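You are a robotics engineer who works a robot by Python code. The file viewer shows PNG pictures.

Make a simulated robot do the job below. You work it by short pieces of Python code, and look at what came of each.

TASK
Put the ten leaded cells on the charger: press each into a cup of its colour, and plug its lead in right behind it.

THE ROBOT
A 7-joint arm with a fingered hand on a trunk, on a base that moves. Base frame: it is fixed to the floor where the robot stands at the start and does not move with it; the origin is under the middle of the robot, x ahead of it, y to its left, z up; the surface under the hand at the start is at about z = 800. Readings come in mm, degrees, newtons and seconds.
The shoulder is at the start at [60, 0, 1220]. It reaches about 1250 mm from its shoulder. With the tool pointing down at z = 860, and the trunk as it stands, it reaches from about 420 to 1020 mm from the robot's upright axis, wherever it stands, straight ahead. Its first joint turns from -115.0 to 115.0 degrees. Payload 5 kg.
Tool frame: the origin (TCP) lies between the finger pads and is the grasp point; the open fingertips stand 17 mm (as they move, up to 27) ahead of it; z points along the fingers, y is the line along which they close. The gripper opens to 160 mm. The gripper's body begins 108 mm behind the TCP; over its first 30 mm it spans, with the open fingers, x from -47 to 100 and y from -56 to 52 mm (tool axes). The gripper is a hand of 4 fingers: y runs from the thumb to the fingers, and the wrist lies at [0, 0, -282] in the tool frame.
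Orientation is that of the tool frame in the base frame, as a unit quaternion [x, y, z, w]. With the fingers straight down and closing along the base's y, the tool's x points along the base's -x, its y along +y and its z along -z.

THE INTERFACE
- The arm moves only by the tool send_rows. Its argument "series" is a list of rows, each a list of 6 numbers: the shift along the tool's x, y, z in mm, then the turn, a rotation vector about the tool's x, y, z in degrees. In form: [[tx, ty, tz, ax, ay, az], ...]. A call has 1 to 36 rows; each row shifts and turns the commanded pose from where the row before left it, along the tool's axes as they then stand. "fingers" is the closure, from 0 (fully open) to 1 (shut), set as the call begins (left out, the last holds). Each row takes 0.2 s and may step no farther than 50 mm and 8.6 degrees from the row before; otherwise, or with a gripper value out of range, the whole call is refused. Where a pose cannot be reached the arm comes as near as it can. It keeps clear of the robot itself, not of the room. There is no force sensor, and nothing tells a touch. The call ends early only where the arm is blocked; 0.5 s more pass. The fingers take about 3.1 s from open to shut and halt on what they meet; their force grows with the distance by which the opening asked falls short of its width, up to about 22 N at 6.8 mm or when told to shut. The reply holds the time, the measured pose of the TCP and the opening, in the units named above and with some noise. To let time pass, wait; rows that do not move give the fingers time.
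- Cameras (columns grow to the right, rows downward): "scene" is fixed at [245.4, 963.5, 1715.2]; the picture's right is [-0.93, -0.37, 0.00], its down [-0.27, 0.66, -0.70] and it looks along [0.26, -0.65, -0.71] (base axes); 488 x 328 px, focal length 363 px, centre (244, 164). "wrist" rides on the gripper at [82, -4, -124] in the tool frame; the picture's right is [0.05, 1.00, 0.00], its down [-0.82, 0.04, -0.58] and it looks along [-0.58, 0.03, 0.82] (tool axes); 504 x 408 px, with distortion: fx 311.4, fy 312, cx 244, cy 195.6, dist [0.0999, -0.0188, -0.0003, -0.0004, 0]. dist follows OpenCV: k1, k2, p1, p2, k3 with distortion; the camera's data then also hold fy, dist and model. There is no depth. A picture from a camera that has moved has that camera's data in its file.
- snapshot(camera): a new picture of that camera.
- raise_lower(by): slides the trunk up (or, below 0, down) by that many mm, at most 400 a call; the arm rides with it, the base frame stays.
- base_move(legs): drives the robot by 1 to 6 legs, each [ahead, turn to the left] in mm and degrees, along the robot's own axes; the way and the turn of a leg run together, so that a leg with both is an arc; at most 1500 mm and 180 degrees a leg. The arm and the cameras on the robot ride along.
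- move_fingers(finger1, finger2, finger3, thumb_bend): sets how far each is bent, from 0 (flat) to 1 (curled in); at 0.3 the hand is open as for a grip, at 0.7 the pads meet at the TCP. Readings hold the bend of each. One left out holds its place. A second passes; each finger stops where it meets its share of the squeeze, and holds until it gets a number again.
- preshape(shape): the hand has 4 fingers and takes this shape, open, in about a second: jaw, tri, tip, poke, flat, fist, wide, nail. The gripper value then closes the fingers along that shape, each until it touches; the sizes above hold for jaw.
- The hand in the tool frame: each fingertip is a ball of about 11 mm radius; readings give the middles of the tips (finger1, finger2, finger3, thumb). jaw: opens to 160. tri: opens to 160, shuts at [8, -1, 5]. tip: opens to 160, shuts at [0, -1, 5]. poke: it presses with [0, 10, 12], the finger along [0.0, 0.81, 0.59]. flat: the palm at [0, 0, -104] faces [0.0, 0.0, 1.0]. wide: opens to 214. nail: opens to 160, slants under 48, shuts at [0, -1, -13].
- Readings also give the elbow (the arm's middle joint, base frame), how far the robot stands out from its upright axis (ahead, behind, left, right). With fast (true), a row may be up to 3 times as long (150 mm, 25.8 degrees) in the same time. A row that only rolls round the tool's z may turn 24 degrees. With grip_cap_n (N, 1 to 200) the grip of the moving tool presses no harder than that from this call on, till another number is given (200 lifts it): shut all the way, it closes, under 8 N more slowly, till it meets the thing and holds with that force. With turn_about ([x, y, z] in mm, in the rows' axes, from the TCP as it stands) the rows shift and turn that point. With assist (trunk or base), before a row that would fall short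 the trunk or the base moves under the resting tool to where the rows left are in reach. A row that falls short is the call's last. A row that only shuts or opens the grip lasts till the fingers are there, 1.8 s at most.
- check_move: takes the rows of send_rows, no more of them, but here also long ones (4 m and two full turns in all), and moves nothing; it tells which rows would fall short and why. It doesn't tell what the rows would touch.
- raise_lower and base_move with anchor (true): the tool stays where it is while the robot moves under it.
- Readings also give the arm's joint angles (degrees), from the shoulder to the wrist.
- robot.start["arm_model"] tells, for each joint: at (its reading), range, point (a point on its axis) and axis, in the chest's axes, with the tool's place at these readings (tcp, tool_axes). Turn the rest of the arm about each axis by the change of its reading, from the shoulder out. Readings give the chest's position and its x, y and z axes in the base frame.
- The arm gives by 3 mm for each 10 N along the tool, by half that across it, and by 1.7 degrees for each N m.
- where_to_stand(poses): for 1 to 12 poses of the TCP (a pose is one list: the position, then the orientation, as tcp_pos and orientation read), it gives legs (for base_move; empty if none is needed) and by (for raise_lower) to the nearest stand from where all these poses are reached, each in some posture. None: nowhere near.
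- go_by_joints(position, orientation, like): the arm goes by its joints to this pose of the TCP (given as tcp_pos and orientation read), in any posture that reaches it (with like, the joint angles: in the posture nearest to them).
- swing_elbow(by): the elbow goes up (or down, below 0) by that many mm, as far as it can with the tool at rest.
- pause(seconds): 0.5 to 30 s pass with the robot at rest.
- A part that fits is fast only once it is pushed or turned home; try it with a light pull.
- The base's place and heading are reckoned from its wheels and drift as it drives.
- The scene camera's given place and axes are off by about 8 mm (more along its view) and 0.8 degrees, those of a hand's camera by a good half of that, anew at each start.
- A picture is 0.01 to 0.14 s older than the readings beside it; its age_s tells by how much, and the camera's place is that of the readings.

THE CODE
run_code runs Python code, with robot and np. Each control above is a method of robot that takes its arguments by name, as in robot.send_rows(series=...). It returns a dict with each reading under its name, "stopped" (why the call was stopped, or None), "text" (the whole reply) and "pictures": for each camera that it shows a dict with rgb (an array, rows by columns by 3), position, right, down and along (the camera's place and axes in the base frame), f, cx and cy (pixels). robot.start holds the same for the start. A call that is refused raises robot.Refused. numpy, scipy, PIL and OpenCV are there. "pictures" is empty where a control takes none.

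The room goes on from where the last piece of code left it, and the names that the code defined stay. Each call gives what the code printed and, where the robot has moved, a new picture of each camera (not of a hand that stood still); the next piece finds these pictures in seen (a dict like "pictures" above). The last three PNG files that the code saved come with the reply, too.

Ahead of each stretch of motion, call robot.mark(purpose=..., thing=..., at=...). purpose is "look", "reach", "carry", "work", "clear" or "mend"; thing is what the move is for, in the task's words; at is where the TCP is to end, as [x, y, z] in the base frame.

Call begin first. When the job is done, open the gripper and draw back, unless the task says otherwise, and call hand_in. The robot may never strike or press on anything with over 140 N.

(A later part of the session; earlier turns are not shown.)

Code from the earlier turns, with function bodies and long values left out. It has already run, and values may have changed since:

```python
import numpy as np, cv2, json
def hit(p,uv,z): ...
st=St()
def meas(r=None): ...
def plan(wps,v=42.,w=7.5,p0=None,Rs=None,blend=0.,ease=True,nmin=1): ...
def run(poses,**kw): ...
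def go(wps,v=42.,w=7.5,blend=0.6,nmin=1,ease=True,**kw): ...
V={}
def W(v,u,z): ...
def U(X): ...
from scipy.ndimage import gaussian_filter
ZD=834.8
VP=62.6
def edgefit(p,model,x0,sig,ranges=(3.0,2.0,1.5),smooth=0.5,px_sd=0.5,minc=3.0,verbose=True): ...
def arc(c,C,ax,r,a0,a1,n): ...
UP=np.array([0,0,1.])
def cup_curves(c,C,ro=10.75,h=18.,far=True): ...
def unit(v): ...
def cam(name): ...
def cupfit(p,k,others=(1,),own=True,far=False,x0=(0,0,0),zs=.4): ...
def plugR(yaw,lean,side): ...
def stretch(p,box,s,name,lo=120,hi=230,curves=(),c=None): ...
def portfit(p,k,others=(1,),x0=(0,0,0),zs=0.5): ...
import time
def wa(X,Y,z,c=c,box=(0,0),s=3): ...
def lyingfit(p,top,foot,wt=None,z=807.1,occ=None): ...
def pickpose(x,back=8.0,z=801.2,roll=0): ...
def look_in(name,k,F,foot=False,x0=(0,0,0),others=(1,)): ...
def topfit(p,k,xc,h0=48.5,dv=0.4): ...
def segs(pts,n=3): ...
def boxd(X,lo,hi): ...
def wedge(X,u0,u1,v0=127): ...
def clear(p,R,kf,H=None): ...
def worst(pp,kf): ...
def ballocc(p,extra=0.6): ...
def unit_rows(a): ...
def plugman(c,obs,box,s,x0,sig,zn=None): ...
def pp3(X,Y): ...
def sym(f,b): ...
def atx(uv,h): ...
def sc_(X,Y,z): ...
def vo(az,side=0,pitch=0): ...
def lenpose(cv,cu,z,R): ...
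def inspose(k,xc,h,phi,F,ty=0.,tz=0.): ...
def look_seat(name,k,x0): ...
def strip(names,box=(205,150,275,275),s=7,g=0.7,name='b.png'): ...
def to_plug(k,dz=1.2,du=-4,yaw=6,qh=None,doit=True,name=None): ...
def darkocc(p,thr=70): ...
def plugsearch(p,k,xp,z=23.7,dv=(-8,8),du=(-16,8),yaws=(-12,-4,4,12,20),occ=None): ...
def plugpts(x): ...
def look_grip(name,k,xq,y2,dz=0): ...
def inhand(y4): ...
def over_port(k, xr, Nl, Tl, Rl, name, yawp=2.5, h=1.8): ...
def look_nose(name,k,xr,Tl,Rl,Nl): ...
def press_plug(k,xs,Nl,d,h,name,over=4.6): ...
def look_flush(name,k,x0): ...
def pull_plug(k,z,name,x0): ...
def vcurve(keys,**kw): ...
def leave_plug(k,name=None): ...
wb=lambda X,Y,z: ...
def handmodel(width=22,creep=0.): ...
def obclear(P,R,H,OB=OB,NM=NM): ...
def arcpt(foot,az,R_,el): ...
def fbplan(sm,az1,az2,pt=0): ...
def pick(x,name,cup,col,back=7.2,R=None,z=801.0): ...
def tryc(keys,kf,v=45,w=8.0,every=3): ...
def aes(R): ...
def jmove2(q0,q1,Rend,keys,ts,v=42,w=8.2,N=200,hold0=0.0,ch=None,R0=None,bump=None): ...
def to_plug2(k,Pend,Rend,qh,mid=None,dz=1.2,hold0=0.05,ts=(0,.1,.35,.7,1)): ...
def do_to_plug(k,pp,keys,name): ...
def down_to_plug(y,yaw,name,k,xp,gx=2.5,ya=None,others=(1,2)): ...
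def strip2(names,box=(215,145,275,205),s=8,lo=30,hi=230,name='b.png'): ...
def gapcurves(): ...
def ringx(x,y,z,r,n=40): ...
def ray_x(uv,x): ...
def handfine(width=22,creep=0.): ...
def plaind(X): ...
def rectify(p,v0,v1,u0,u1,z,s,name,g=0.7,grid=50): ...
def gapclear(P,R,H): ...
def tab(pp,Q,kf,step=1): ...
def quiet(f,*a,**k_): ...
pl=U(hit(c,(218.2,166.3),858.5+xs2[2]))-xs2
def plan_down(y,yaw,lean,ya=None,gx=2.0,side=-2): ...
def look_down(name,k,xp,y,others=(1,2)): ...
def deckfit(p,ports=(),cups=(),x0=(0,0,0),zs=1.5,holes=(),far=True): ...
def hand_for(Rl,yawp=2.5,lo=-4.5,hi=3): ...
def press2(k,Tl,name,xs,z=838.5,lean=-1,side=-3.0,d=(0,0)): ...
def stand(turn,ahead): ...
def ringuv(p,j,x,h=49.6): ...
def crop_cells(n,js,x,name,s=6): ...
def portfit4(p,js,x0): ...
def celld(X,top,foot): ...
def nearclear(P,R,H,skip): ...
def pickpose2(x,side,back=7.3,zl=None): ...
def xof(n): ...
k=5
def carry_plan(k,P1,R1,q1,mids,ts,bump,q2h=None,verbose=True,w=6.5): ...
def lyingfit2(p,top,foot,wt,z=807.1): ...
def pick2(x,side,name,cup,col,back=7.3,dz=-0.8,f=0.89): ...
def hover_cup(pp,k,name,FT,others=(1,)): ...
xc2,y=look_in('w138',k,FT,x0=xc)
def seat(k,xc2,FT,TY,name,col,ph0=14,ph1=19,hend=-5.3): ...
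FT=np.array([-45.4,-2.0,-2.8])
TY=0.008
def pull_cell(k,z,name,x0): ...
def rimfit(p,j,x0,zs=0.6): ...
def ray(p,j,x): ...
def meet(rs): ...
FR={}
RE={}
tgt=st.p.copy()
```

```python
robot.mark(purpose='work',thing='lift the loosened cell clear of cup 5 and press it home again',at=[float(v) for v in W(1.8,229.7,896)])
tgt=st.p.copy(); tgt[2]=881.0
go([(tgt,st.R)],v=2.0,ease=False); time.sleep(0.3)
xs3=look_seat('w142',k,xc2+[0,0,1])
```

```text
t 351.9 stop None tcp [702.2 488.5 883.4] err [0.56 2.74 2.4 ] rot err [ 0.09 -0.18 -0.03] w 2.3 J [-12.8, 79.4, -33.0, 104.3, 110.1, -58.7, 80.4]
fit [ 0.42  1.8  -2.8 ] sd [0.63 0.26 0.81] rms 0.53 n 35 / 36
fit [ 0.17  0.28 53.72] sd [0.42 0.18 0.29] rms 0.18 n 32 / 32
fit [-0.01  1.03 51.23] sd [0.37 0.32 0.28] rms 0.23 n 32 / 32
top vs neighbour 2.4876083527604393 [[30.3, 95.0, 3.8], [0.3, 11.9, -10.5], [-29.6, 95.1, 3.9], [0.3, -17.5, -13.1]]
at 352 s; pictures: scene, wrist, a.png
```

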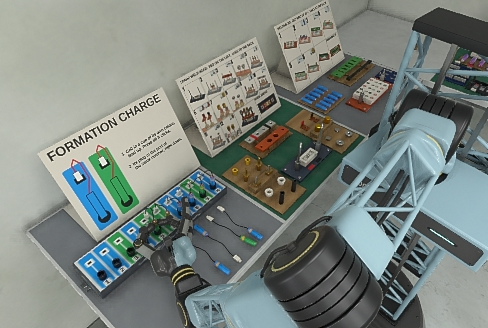

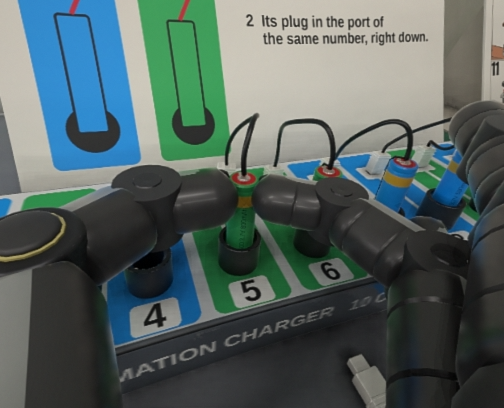

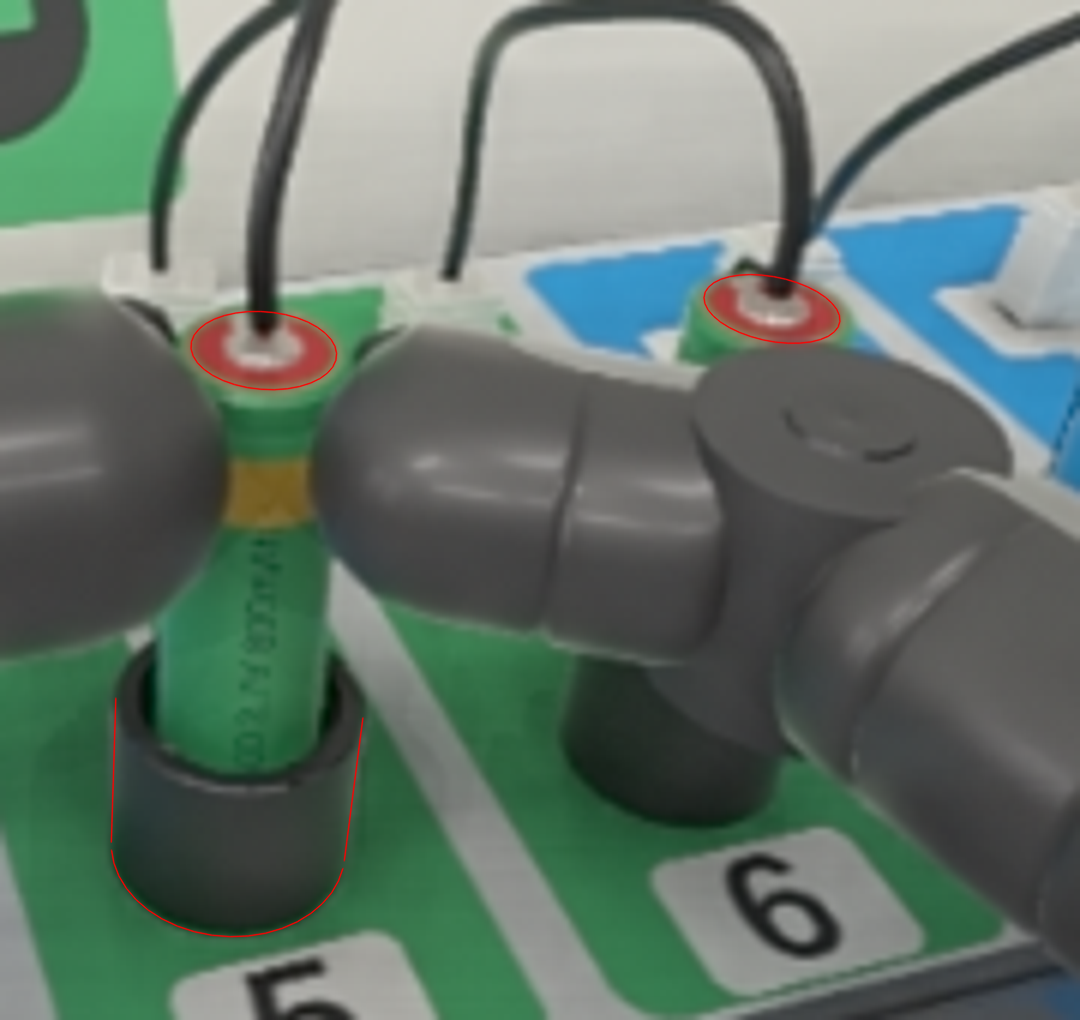

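```python
Pe,Re=inspose(k,xc2,-5.0,19,FT,TY)
robot.mark(purpose='work',thing='press the green cell home again in cup 5',at=[float(v) for v in Pe])
run(plan([(Pe,Re)],v=2.4,ease=False)); time.sleep(0.4)
xs3=look_seat('w143',k,xc2+[0,0,-4]); print(U(st.p))
```

```text
t 352.9 stop None tcp [703.4 486.6 878.6] err [1.76 0.84 6.75] rot err [-0.01 -0.03  0.28] w 2.1 J [-12.6, 79.9, -32.8, 103.8, 110.1, -58.8, 80.7]
fit [-1.03  2.43 -7.43] sd [0.59 0.24 0.74] rms 0.54 n 36 / 36
fit [ 0.6   0.02 50.08] sd [0.76 0.31 0.52] rms 0.28 n 32 / 32
fit [-0.    1.44 51.12] sd [0.38 0.32 0.27] rms 0.26 n 31 / 32
top vs neighbour -1.0332285462711397 [[29.8, 94.4, 5.2], [0.3, 11.9, -10.5], [-29.9, 93.9, 5.0], [0.3, -17.5, -13.1]]
[  1.78 229.67 871.85]
at 353 s; pictures: scene, wrist, a.png
```

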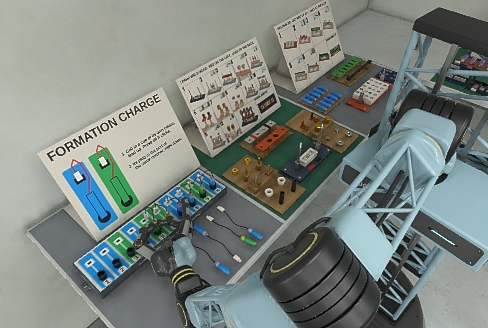

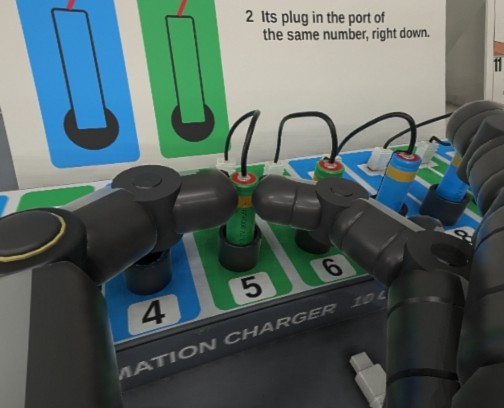

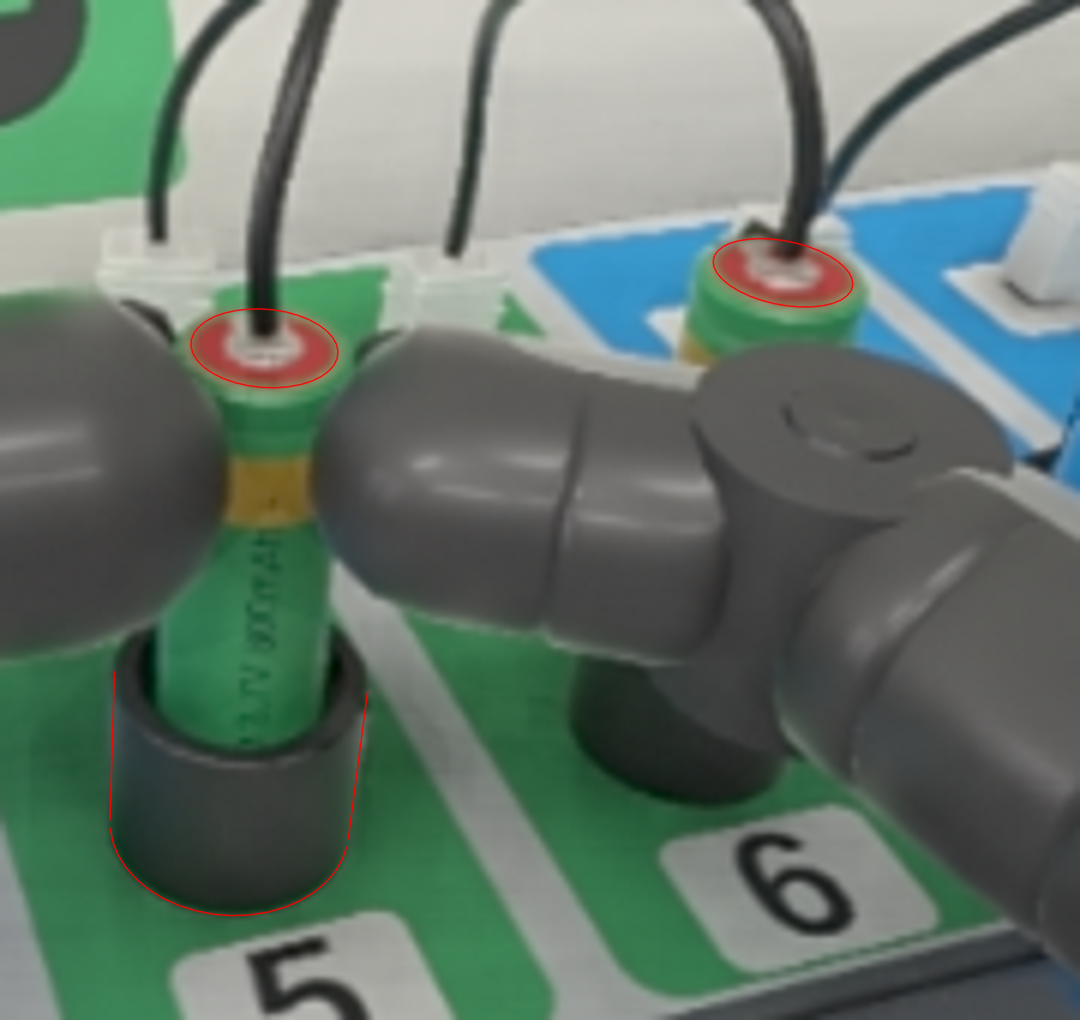

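```python
Pe,Re=inspose(k,xc2,-7.0,19,FT,TY)
run(plan([(Pe,Re)],v=1.1,ease=False)); time.sleep(0.4)
xs3=look_seat('w144',k,xc2+[0,0,-6]); print(U(st.p))
strip2(['w139','w140','w141','w143','w144'],box=(222,155,346,280),s=3,lo=0,hi=200)
def gauge(n,j):
    """picture rows of the held cell's ring and of its cup's foot"""
    p=V[n]; g=gaussian_filter(p['rgb'].mean(2),0.6); col=g[:,236:243].mean(1); d=np.gradient(col)
    i=262+np.argmax(d[262:285]); a_,b_,c_=d[i-1:i+2]; foot=i+.5*(a_-c_)/(a_-2*b_+c_)
    r_=gaussian_filter(p['rgb']@np.array([1.,0,-1]),0.6)[:,242:246].mean(1); d=-np.gradient(r_); i=200+np.argmax(d[200:213]); a_,b_,c_=d[i-1:i+2]; band=i+.5*(a_-c_)/(a_-2*b_+c_)
    return round(band,2),round(foot,2),round(foot-band,2)
for n in ('w76','w77','w96','w97','w119','w120','w122','w123','w139','w140','w141','w142','w143','w144'): print(n,gauge(n,0))
```

```text
t 353.5 stop None tcp [703.3 486.7 878.4] err [1.66 0.94 8.55] rot err [0.24 0.08 0.23] w 2.1 J [-12.5, 80.0, -32.7, 103.7, 110.2, -59.0, 80.7]
fit [-0.78  2.23 -9.4 ] sd [0.58 0.24 0.74] rms 0.48 n 36 / 36
fit [ 0.42  0.18 50.03] sd [0.6  0.26 0.42] rms 0.26 n 32 / 32
fit [ 0.03  1.5  51.24] sd [0.38 0.32 0.26] rms 0.3 n 32 / 32
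top vs neighbour -1.214178959211715 [[29.8, 94.4, 5.2], [0.3, 11.9, -10.5], [-29.9, 93.9, 5.0], [-0.7, -15.7, -12.9]]
[  1.78 229.67 869.85]
w76 (np.float64(205.53), np.float64(273.51), np.float64(67.98))
w77 (np.float64(205.57), np.float64(272.96), np.float64(67.39))
w96 (np.float64(205.07), np.float64(278.51), np.float64(73.43))
w97 (np.float64(205.33), np.float64(278.55), np.float64(73.21))
w119 (np.float64(202.6), np.float64(272.15), np.float64(69.55))
w120 (np.float64(202.79), np.float64(274.93), np.float64(72.14))
w122 (np.float64(202.66), np.float64(272.68), np.float64(70.03))
w123 (np.float64(202.83), np.float64(272.52), np.float64(69.69))
w139 (np.float64(207.4), np.float64(274.76), np.float64(67.36))
w140 (np.float64(207.57), np.float64(276.55), np.float64(68.97))
w141 (np.float64(207.5), np.float64(277.49), np.float64(69.98))
w142 (np.float64(207.55), np.float64(279.88), np.float64(72.34))
w143 (np.float64(207.39), np.float64(276.51), np.float64(69.12))
w144 (np.float64(207.37), np.float64(276.0), np.float64(68.64))
at 354 s; pictures: scene, wrist, a.png, b.png
```

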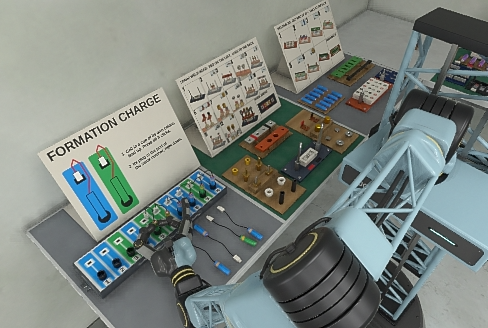

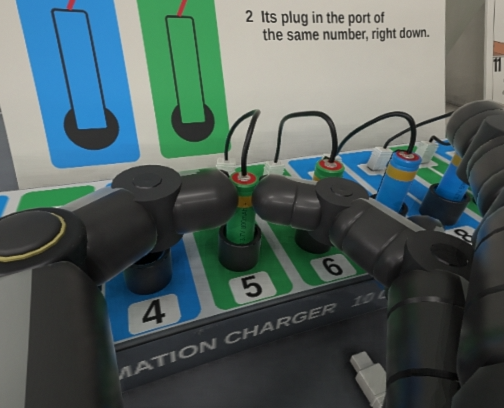

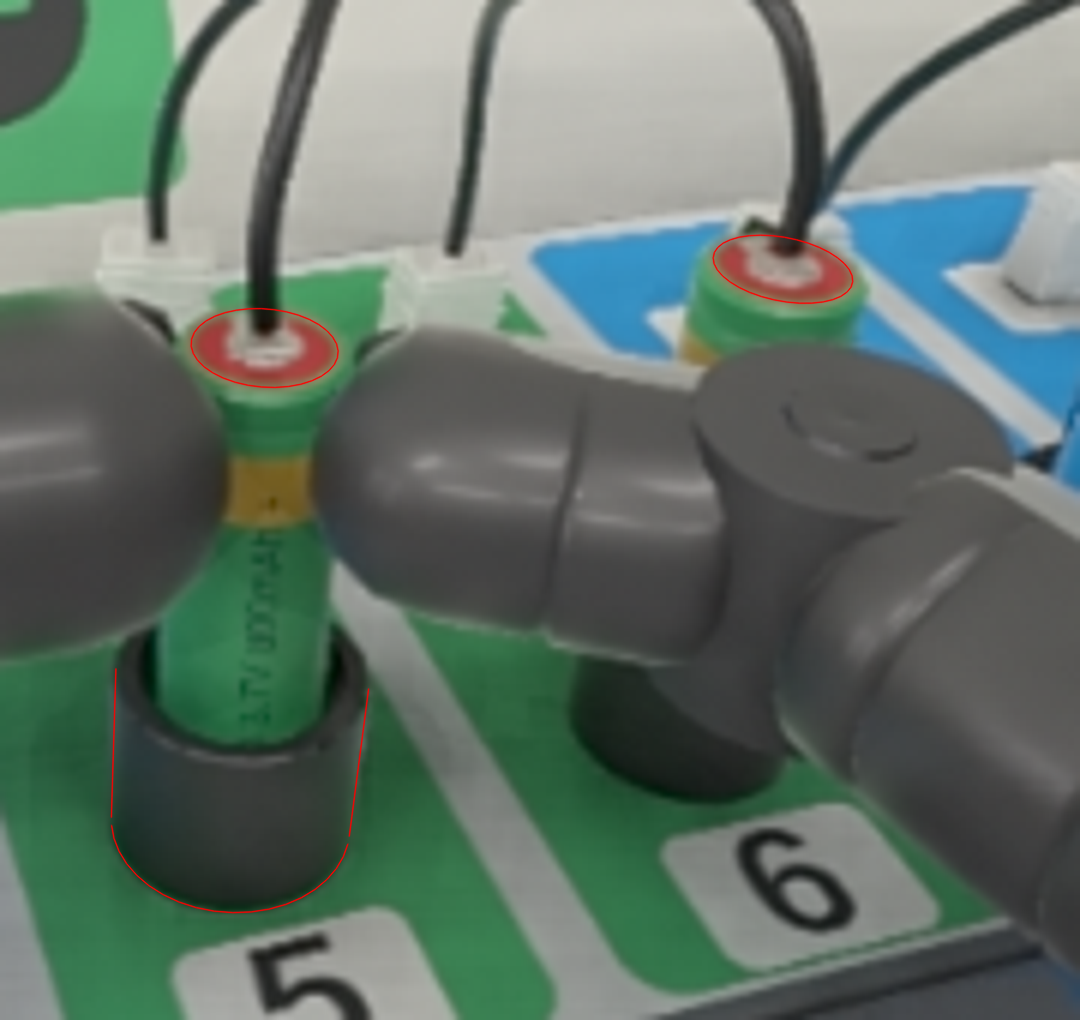

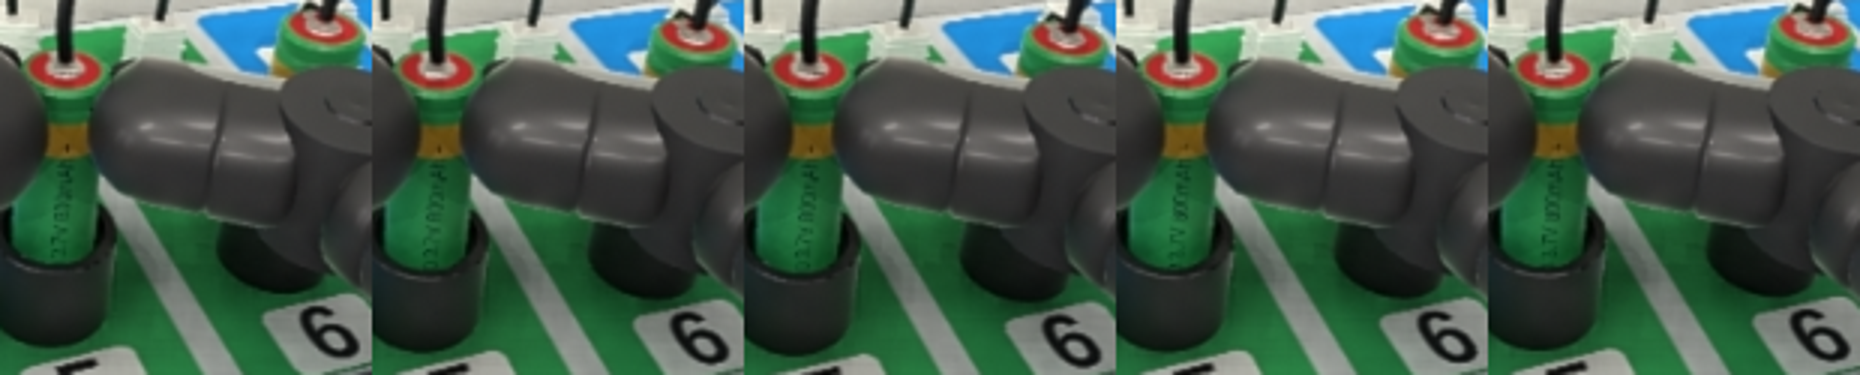

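```python
Pe,Re=inspose(k,xc2,1.0,19,FT,TY); print(Pe[2])
xs2=pull_cell(k,Pe[2],'w145',xc2+[0,0,1]); print(gauge('w145',0)); strip2(['w139','w140','w144','w145'],box=(222,155,346,280),s=4,lo=0,hi=200)
```

```text
877.8477189090291
t 354.4 stop None tcp [703.1 487.  878.6] err [1.46 1.24 0.75] rot err [-0.11 -0.23  0.12] w 2.3 J [-12.6, 79.7, -32.7, 104.0, 110.1, -58.8, 80.6]
fit [ 0.16  1.94 -2.15] sd [0.59 0.25 0.75] rms 0.49 n 36 / 36
fit [ 0.21  0.19 50.1 ] sd [0.44 0.19 0.31] rms 0.2 n 32 / 32
fit [-0.    1.03 51.29] sd [0.37 0.32 0.26] rms 0.25 n 32 / 32
top vs neighbour -1.19238292206537 [[29.8, 94.4, 5.2], [0.3, 11.9, -10.5], [-29.9, 93.9, 5.0], [-0.7, -15.7, -12.9]]
hand rose 0.20000000000004547
(np.float64(207.57), np.float64(275.53), np.float64(67.96))
at 354 s; pictures: scene, wrist, a.png, b.png
```

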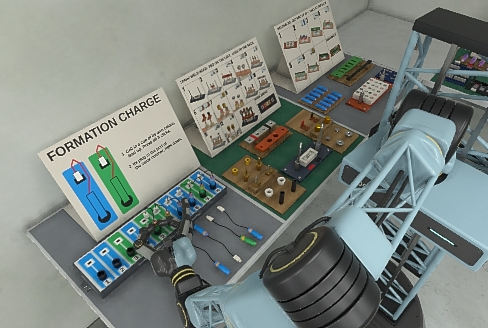

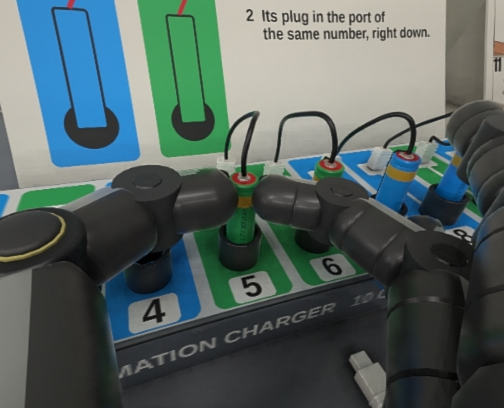

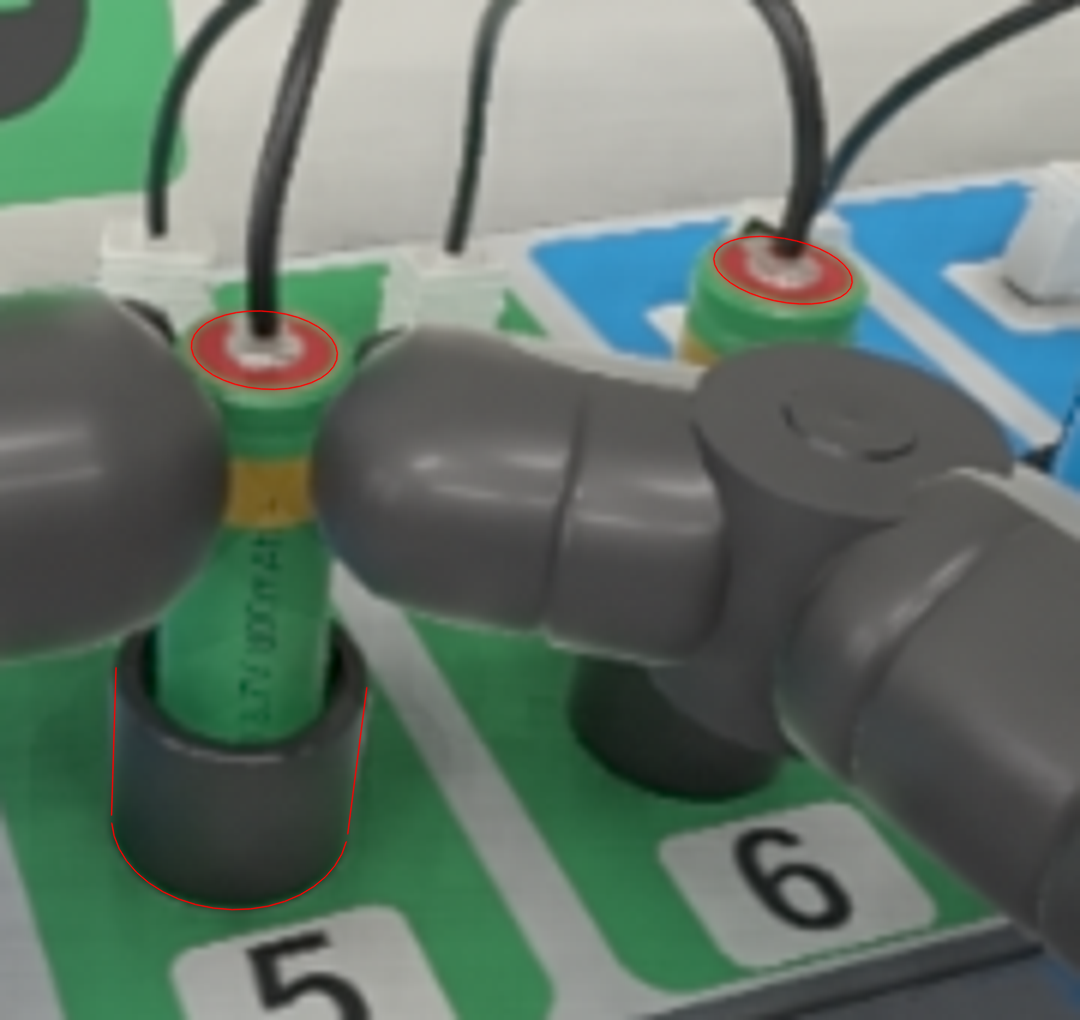

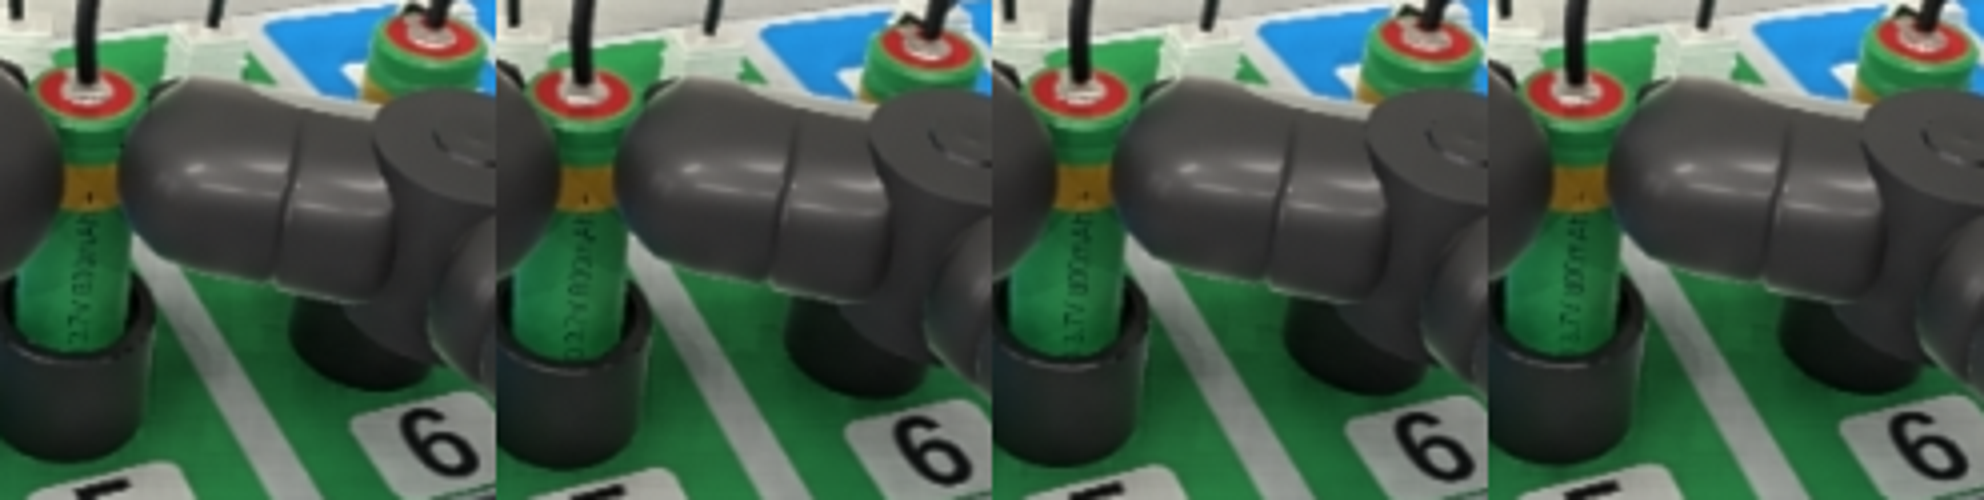

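```python
xs2=pull_cell(k,878.9,'w146',xc2+[0,0,1.5]); print(gauge('w146',0))
time.sleep(1.5); xs2=look_seat('w147',k,xs2); print(gauge('w147',0))
strip2(['w140','w145','w146','w147'],box=(222,155,346,280),s=4,lo=0,hi=200)
```

```text
t 355.0 stop None tcp [700.6 487.9 880.6] err [-1.04  2.14  1.7 ] rot err [ 0.14 -0.13  0.07] w 2.0 J [-12.6, 79.6, -32.8, 104.1, 110.0, -58.8, 80.5]
fit [-0.29  1.8  -2.25] sd [0.61 0.25 0.78] rms 0.46 n 36 / 36
fit [ 0.32  0.15 51.48] sd [0.52 0.22 0.36] rms 0.24 n 32 / 32
fit [ 0.14  1.18 51.01] sd [0.41 0.34 0.29] rms 0.31 n 32 / 32
top vs neighbour 0.4713118010147923 [[29.8, 94.4, 5.2], [0.3, 11.9, -10.5], [-29.9, 93.9, 5.0], [-0.7, -15.7, -12.9]]
hand rose 2.0
(np.float64(207.41), np.float64(277.63), np.float64(70.22))
fit [-0.05  1.7  -2.56] sd [0.59 0.25 0.76] rms 0.45 n 36 / 36
fit [ 0.26  0.17 51.66] sd [0.48 0.21 0.33] rms 0.22 n 32 / 32
fit [ 0.12  1.1  51.17] sd [0.4  0.34 0.28] rms 0.28 n 32 / 32
top vs neighbour 0.4896297167170047 [[29.8, 94.4, 5.2], [0.3, 11.9, -10.5], [-29.9, 93.9, 5.0], [-0.7, -15.7, -12.9]]
(np.float64(207.42), np.float64(277.64), np.float64(70.22))
at 355 s; pictures: scene, wrist, a.png, b.png
```

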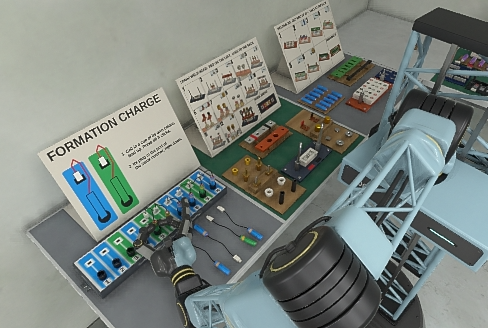

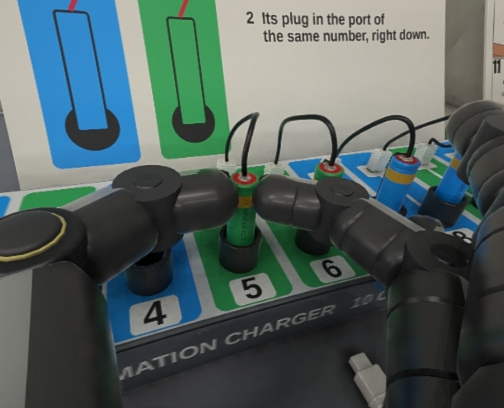

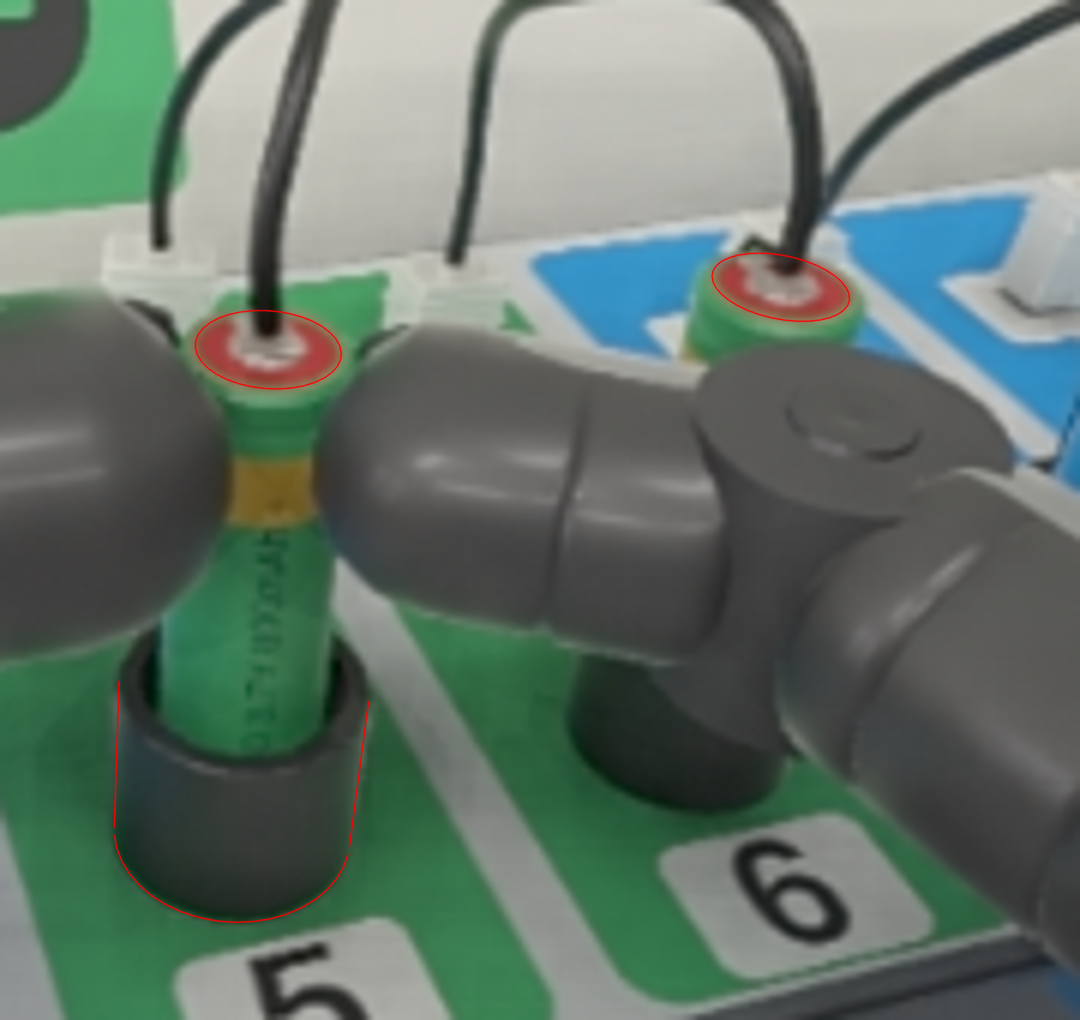

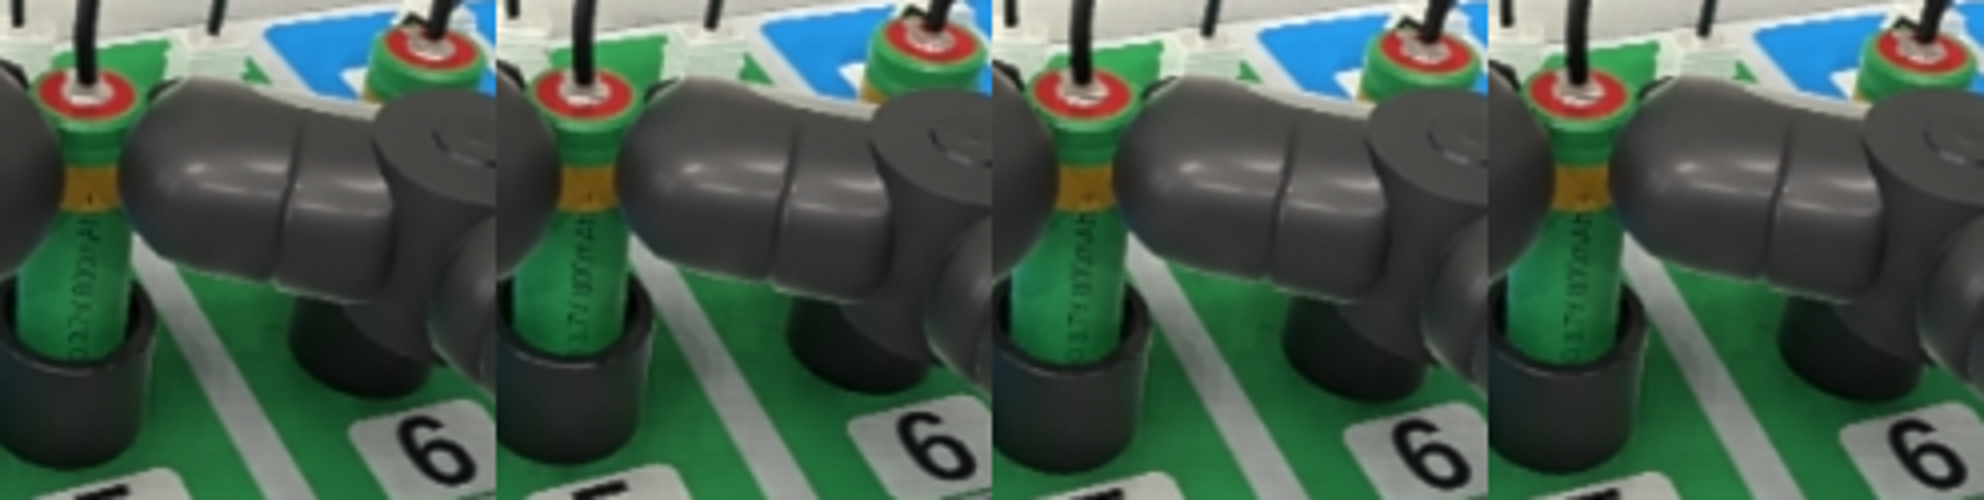

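```python
Pe,Re=inspose(k,xc2,-5.0,19,FT,TY)
robot.mark(purpose='work',thing='press the green cell home again in cup 5',at=[float(v) for v in Pe])
run(plan([(Pe,Re)],v=2.4,ease=False)); time.sleep(0.4)
xs3=look_seat('w148',k,xc2+[0,0,-4]); print(gauge('w148',0))
xs2=pull_cell(k,inspose(k,xc2,0.8,19,FT,TY)[0][2],'w149',xc2+[0,0,1]); print(gauge('w149',0))
p=V['w149']; c=cam(p); stretch(p,(190,140,320,200),10,'b.png',120,240)
```

```text
t 355.7 stop None tcp [703.3 487.5 878.6] err [1.66 1.74 6.75] rot err [0.09 0.08 0.23] w 2.0 J [-12.5, 79.9, -32.7, 103.7, 110.1, -59.1, 80.7]
fit [-0.84  1.91 -7.24] sd [0.58 0.24 0.73] rms 0.45 n 36 / 36
fit [ 0.37  0.19 49.95] sd [0.56 0.24 0.39] rms 0.25 n 32 / 32
fit [ 0.14  1.5  51.09] sd [0.41 0.34 0.28] rms 0.36 n 31 / 32
top vs neighbour -1.1386989331442408 [[29.8, 94.4, 5.2], [0.3, 11.9, -10.5], [-29.9, 93.9, 5.0], [-0.7, -15.7, -12.9]]
(np.float64(207.26), np.float64(275.92), np.float64(68.66))
t 356.6 stop None tcp [702.8 487.6 878.8] err [1.16 1.84 1.15] rot err [ 0.17 -0.1   0.25] w 2.0 J [-12.6, 79.7, -32.7, 104.1, 110.0, -58.9, 80.8]
fit [ 0.76  1.69 -2.65] sd [0.61 0.26 0.77] rms 0.48 n 36 / 36
fit [ 0.09 -0.06 50.08] sd [0.39 0.17 0.27] rms 0.21 n 32 / 32
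fit [ 0.02  1.04 51.39] sd [0.38 0.32 0.27] rms 0.29 n 32 / 32
top vs neighbour -1.3153825129130183 [[29.8, 94.4, 5.2], [0.3, 11.9, -10.5], [-29.9, 93.9, 5.0], [-0.7, -15.7, -12.9]]
hand rose 0.1999999999999318
(np.float64(207.41), np.float64(274.82), np.float64(67.41))
at 357 s; pictures: scene, wrist, a.png, b.png
```

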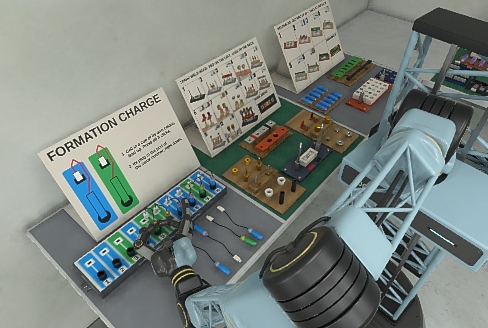

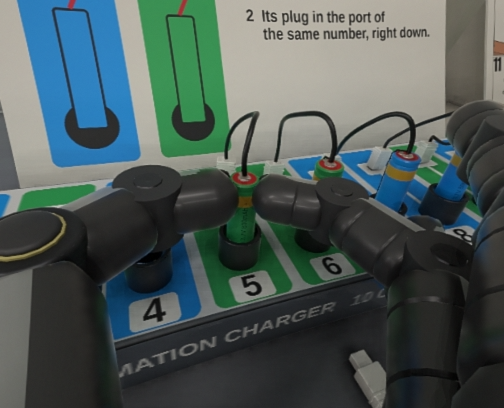

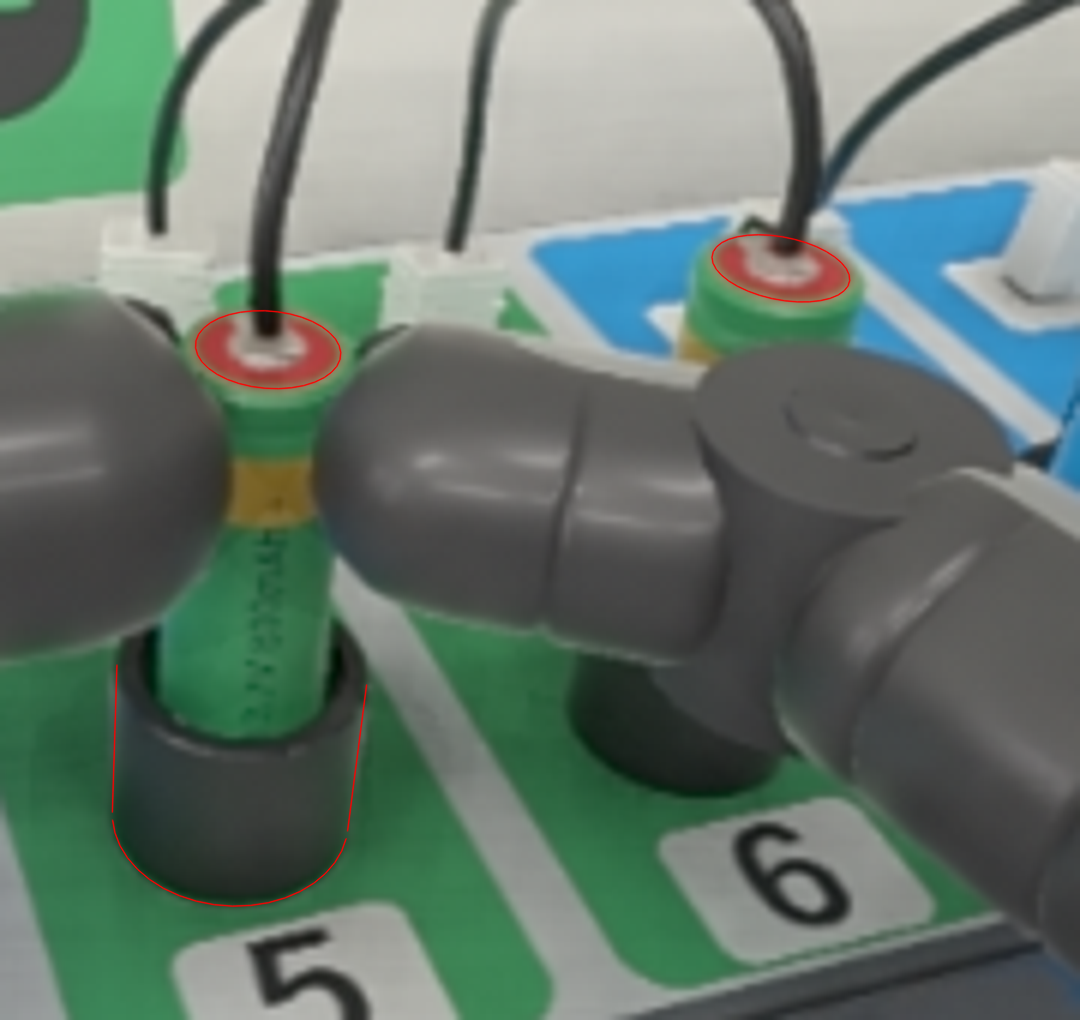

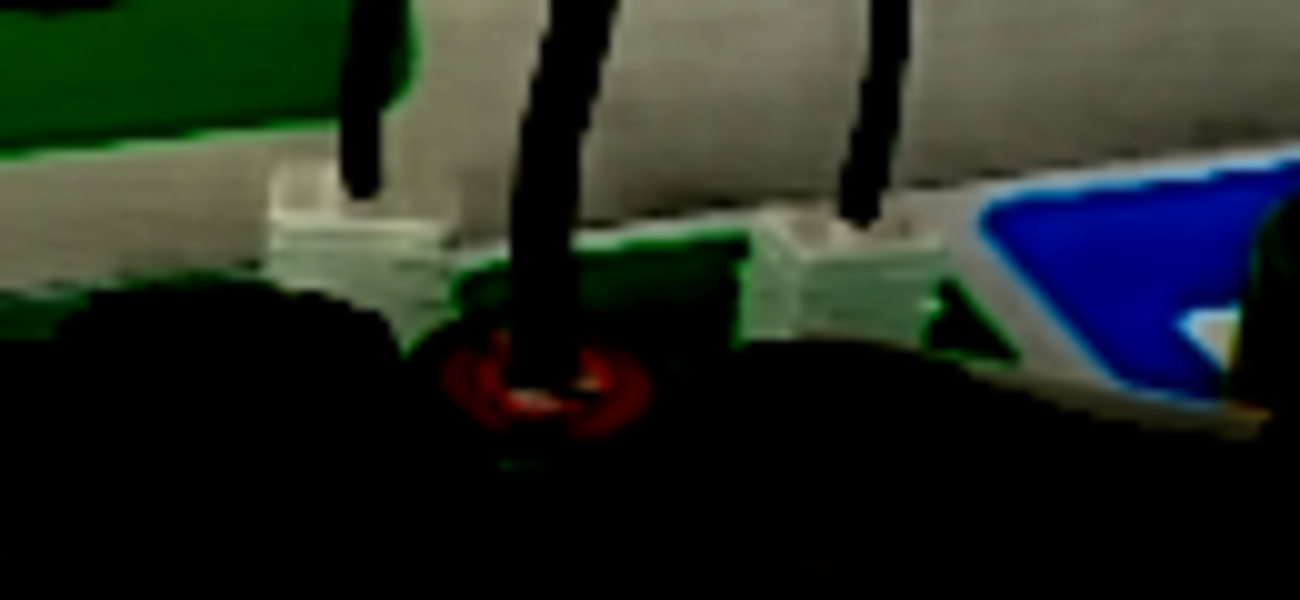

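```python
pl=U(hit(c,(225.6,158.8),858.5+xs2[2]))-xs2; print(pl-[VP,46*k,0])
for qh in ([45,45,-5,98,5,38,-55],[35,45,-15,98,15,38,-62]):
    pp,Q,keys=to_plug2(k,W(pl[0]+1,pl[1]+3,932),plugR(2,0,-2),qh,dz=1.2)
    print(np.round(Q[::3]).astype(int).tolist(),np.abs(np.diff(Q,axis=0)).max())
```

```text
Traceback (most recent call last):
  File "code265", line 1, in <module>
    pl=U(hit(c,(225.6,158.8),858.5+xs2[2]))-xs2; print(pl-[VP,46*k,0])
         ~~~^^^^^^^^^^^^^^^^^^^^^^^^^^^^^^
  File "code2", line 36, in hit
    d=ray(p,uv); t=(z-p['position'][2])/d[...,2]
TypeError: ray() missing 1 required positional argument: 'x'
at 357 s; pictures: none, as the robot has not moved
```

```python
import linecache
src=''.join(linecache.getlines('code2'))
topray=ray
exec(src[src.index('def ray(p,uv)'):src.index('def hit(p,uv,z)')])
pl=U(hit(c,(225.6,158.8),858.5+xs2[2]))-xs2; print(pl-[VP,46*k,0])
for qh in ([35,45,-15,98,15,38,-62],[45,45,-5,98,5,38,-55]):
    pp,Q,keys=to_plug2(k,W(pl[0]+1,pl[1]+3,932),plugR(2,0,-2),qh,dz=1.2)
    print(np.round(Q[::3]).astype(int).tolist(),np.abs(np.diff(Q,axis=0)).max())
```

```text
[  2.02 -11.56 858.5 ]
28 2233 0.0 [ 38.  44. -11. 100.  15.  37. -67.] [ 52.  43.   8. 100.  -6.  36. -51.] {'sign': (79, 20), 'b2': (294, 26), 'b3': (796, 0), 'leads': (16, 26), 'cups': (30, 0), 'deck': (43, 0), 'table': (51, 0), 'posts': (373, 1)}
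[[-13, 80, -33, 104, 110, -59, 81], [-13, 70, -31, 112, 103, -52, 70], [-10, 56, -31, 121, 93, -39, 53], [-6, 45, -32, 126, 80, -24, 37], [1, 39, -32, 127, 60, -12, 26], [15, 35, -24, 124, 39, -4, 16], [30, 33, -13, 120, 24, 5, 1], [41, 34, -4, 114, 12, 14, -15], [48, 38, 3, 108, 3, 24, -32], [52, 43, 7, 101, -5, 35, -48]] 7.577063784733106
28 2392 0.0 [ 45.  43.  -2. 100.   5.  36. -59.] [ 57.  44.  15. 100. -14.  37. -44.] {'sign': (78, 20), 'b2': (294, 26), 'b3': (796, 0), 'leads': (16, 26), 'cups': (30, 0), 'deck': (44, 0), 'table': (52, 0), 'posts': (372, 2)}
[[-13, 80, -33, 104, 110, -59, 81], [-13, 70, -31, 112, 103, -52, 71], [-10, 55, -31, 121, 92, -37, 54], [-6, 44, -33, 126, 76, -22, 41], [4, 38, -30, 127, 52, -12, 34], [20, 34, -19, 124, 30, -4, 23], [36, 33, -7, 120, 14, 4, 9], [47, 35, 3, 114, 3, 14, -8], [54, 38, 10, 108, -5, 25, -25], [57, 43, 14, 100, -13, 36, -42]] 8.306870813733148
at 357 s; pictures: none, as the robot has not moved
```

```python
pp,Q,keys=to_plug2(k,W(pl[0]+1,pl[1]+3,932),plugR(2,0,-2),[35,45,-15,98,15,38,-62],dz=1.2)
p=do_to_plug(k,pp,keys,'w150'); c=cam(p)
xp,cu=portfit(p,k,(1,2,3),x0=(-1.5,2.2,-1.5),zs=1.5)
box=(215,92,259,136); stretch(p,box,22,'a.png',60,250)
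stretch(p,(0,0,330,170),4,'b.png',0,250,curves=cu,c=c)
x2,_=quiet(deckfit,p,cups=(k+1,k+2),x0=xp+[1,0,0],zs=0.3)
for j in (k-1,k):
    o,d,_=topray(p,j,x2); t=(49.6-o[2])/d[2]; print('cell',10-j,np.round(o+d*t,2),meet([FR[j],(o,d)]) if j in FR else '')
```

```text
28 2233 0.0 [ 38.  44. -11. 100.  15.  37. -67.] [ 52.  43.   8. 100.  -6.  36. -51.] {'sign': (79, 20), 'b2': (294, 26), 'b3': (796, 0), 'leads': (16, 26), 'cups': (30, 0), 'deck': (43, 0), 'table': (51, 0), 'posts': (373, 1)}
t 358.2 stop None tcp [702.9 487.2 879.5] err [1.26 1.44 3.05] rot err [-0.01 -0.18  0.23] w 22.1 J [-12.5, 79.6, -32.6, 104.1, 110.0, -58.9, 80.6]
t 364.2 stop None tcp [759.1 459.3 934.4] err [-0.67  1.19  2.4 ] rot err [-0.4   0.23 -0.21] w 22.8 J [51.5, 43.1, 7.1, 99.5, -4.8, 36.5, -51.7]
fit [-0.07  2.25 -3.34] sd [0.14 0.19 0.34] rms 0.36 n 117 / 120
cell 6 [ 0.61  0.71 49.6 ] (array([ 0.44,  0.66, 50.43]), [0.17, 0.17])
cell 5 [ 0.67 -0.13 49.6 ]
at 364 s; pictures: scene, wrist, a.png, b.png
```

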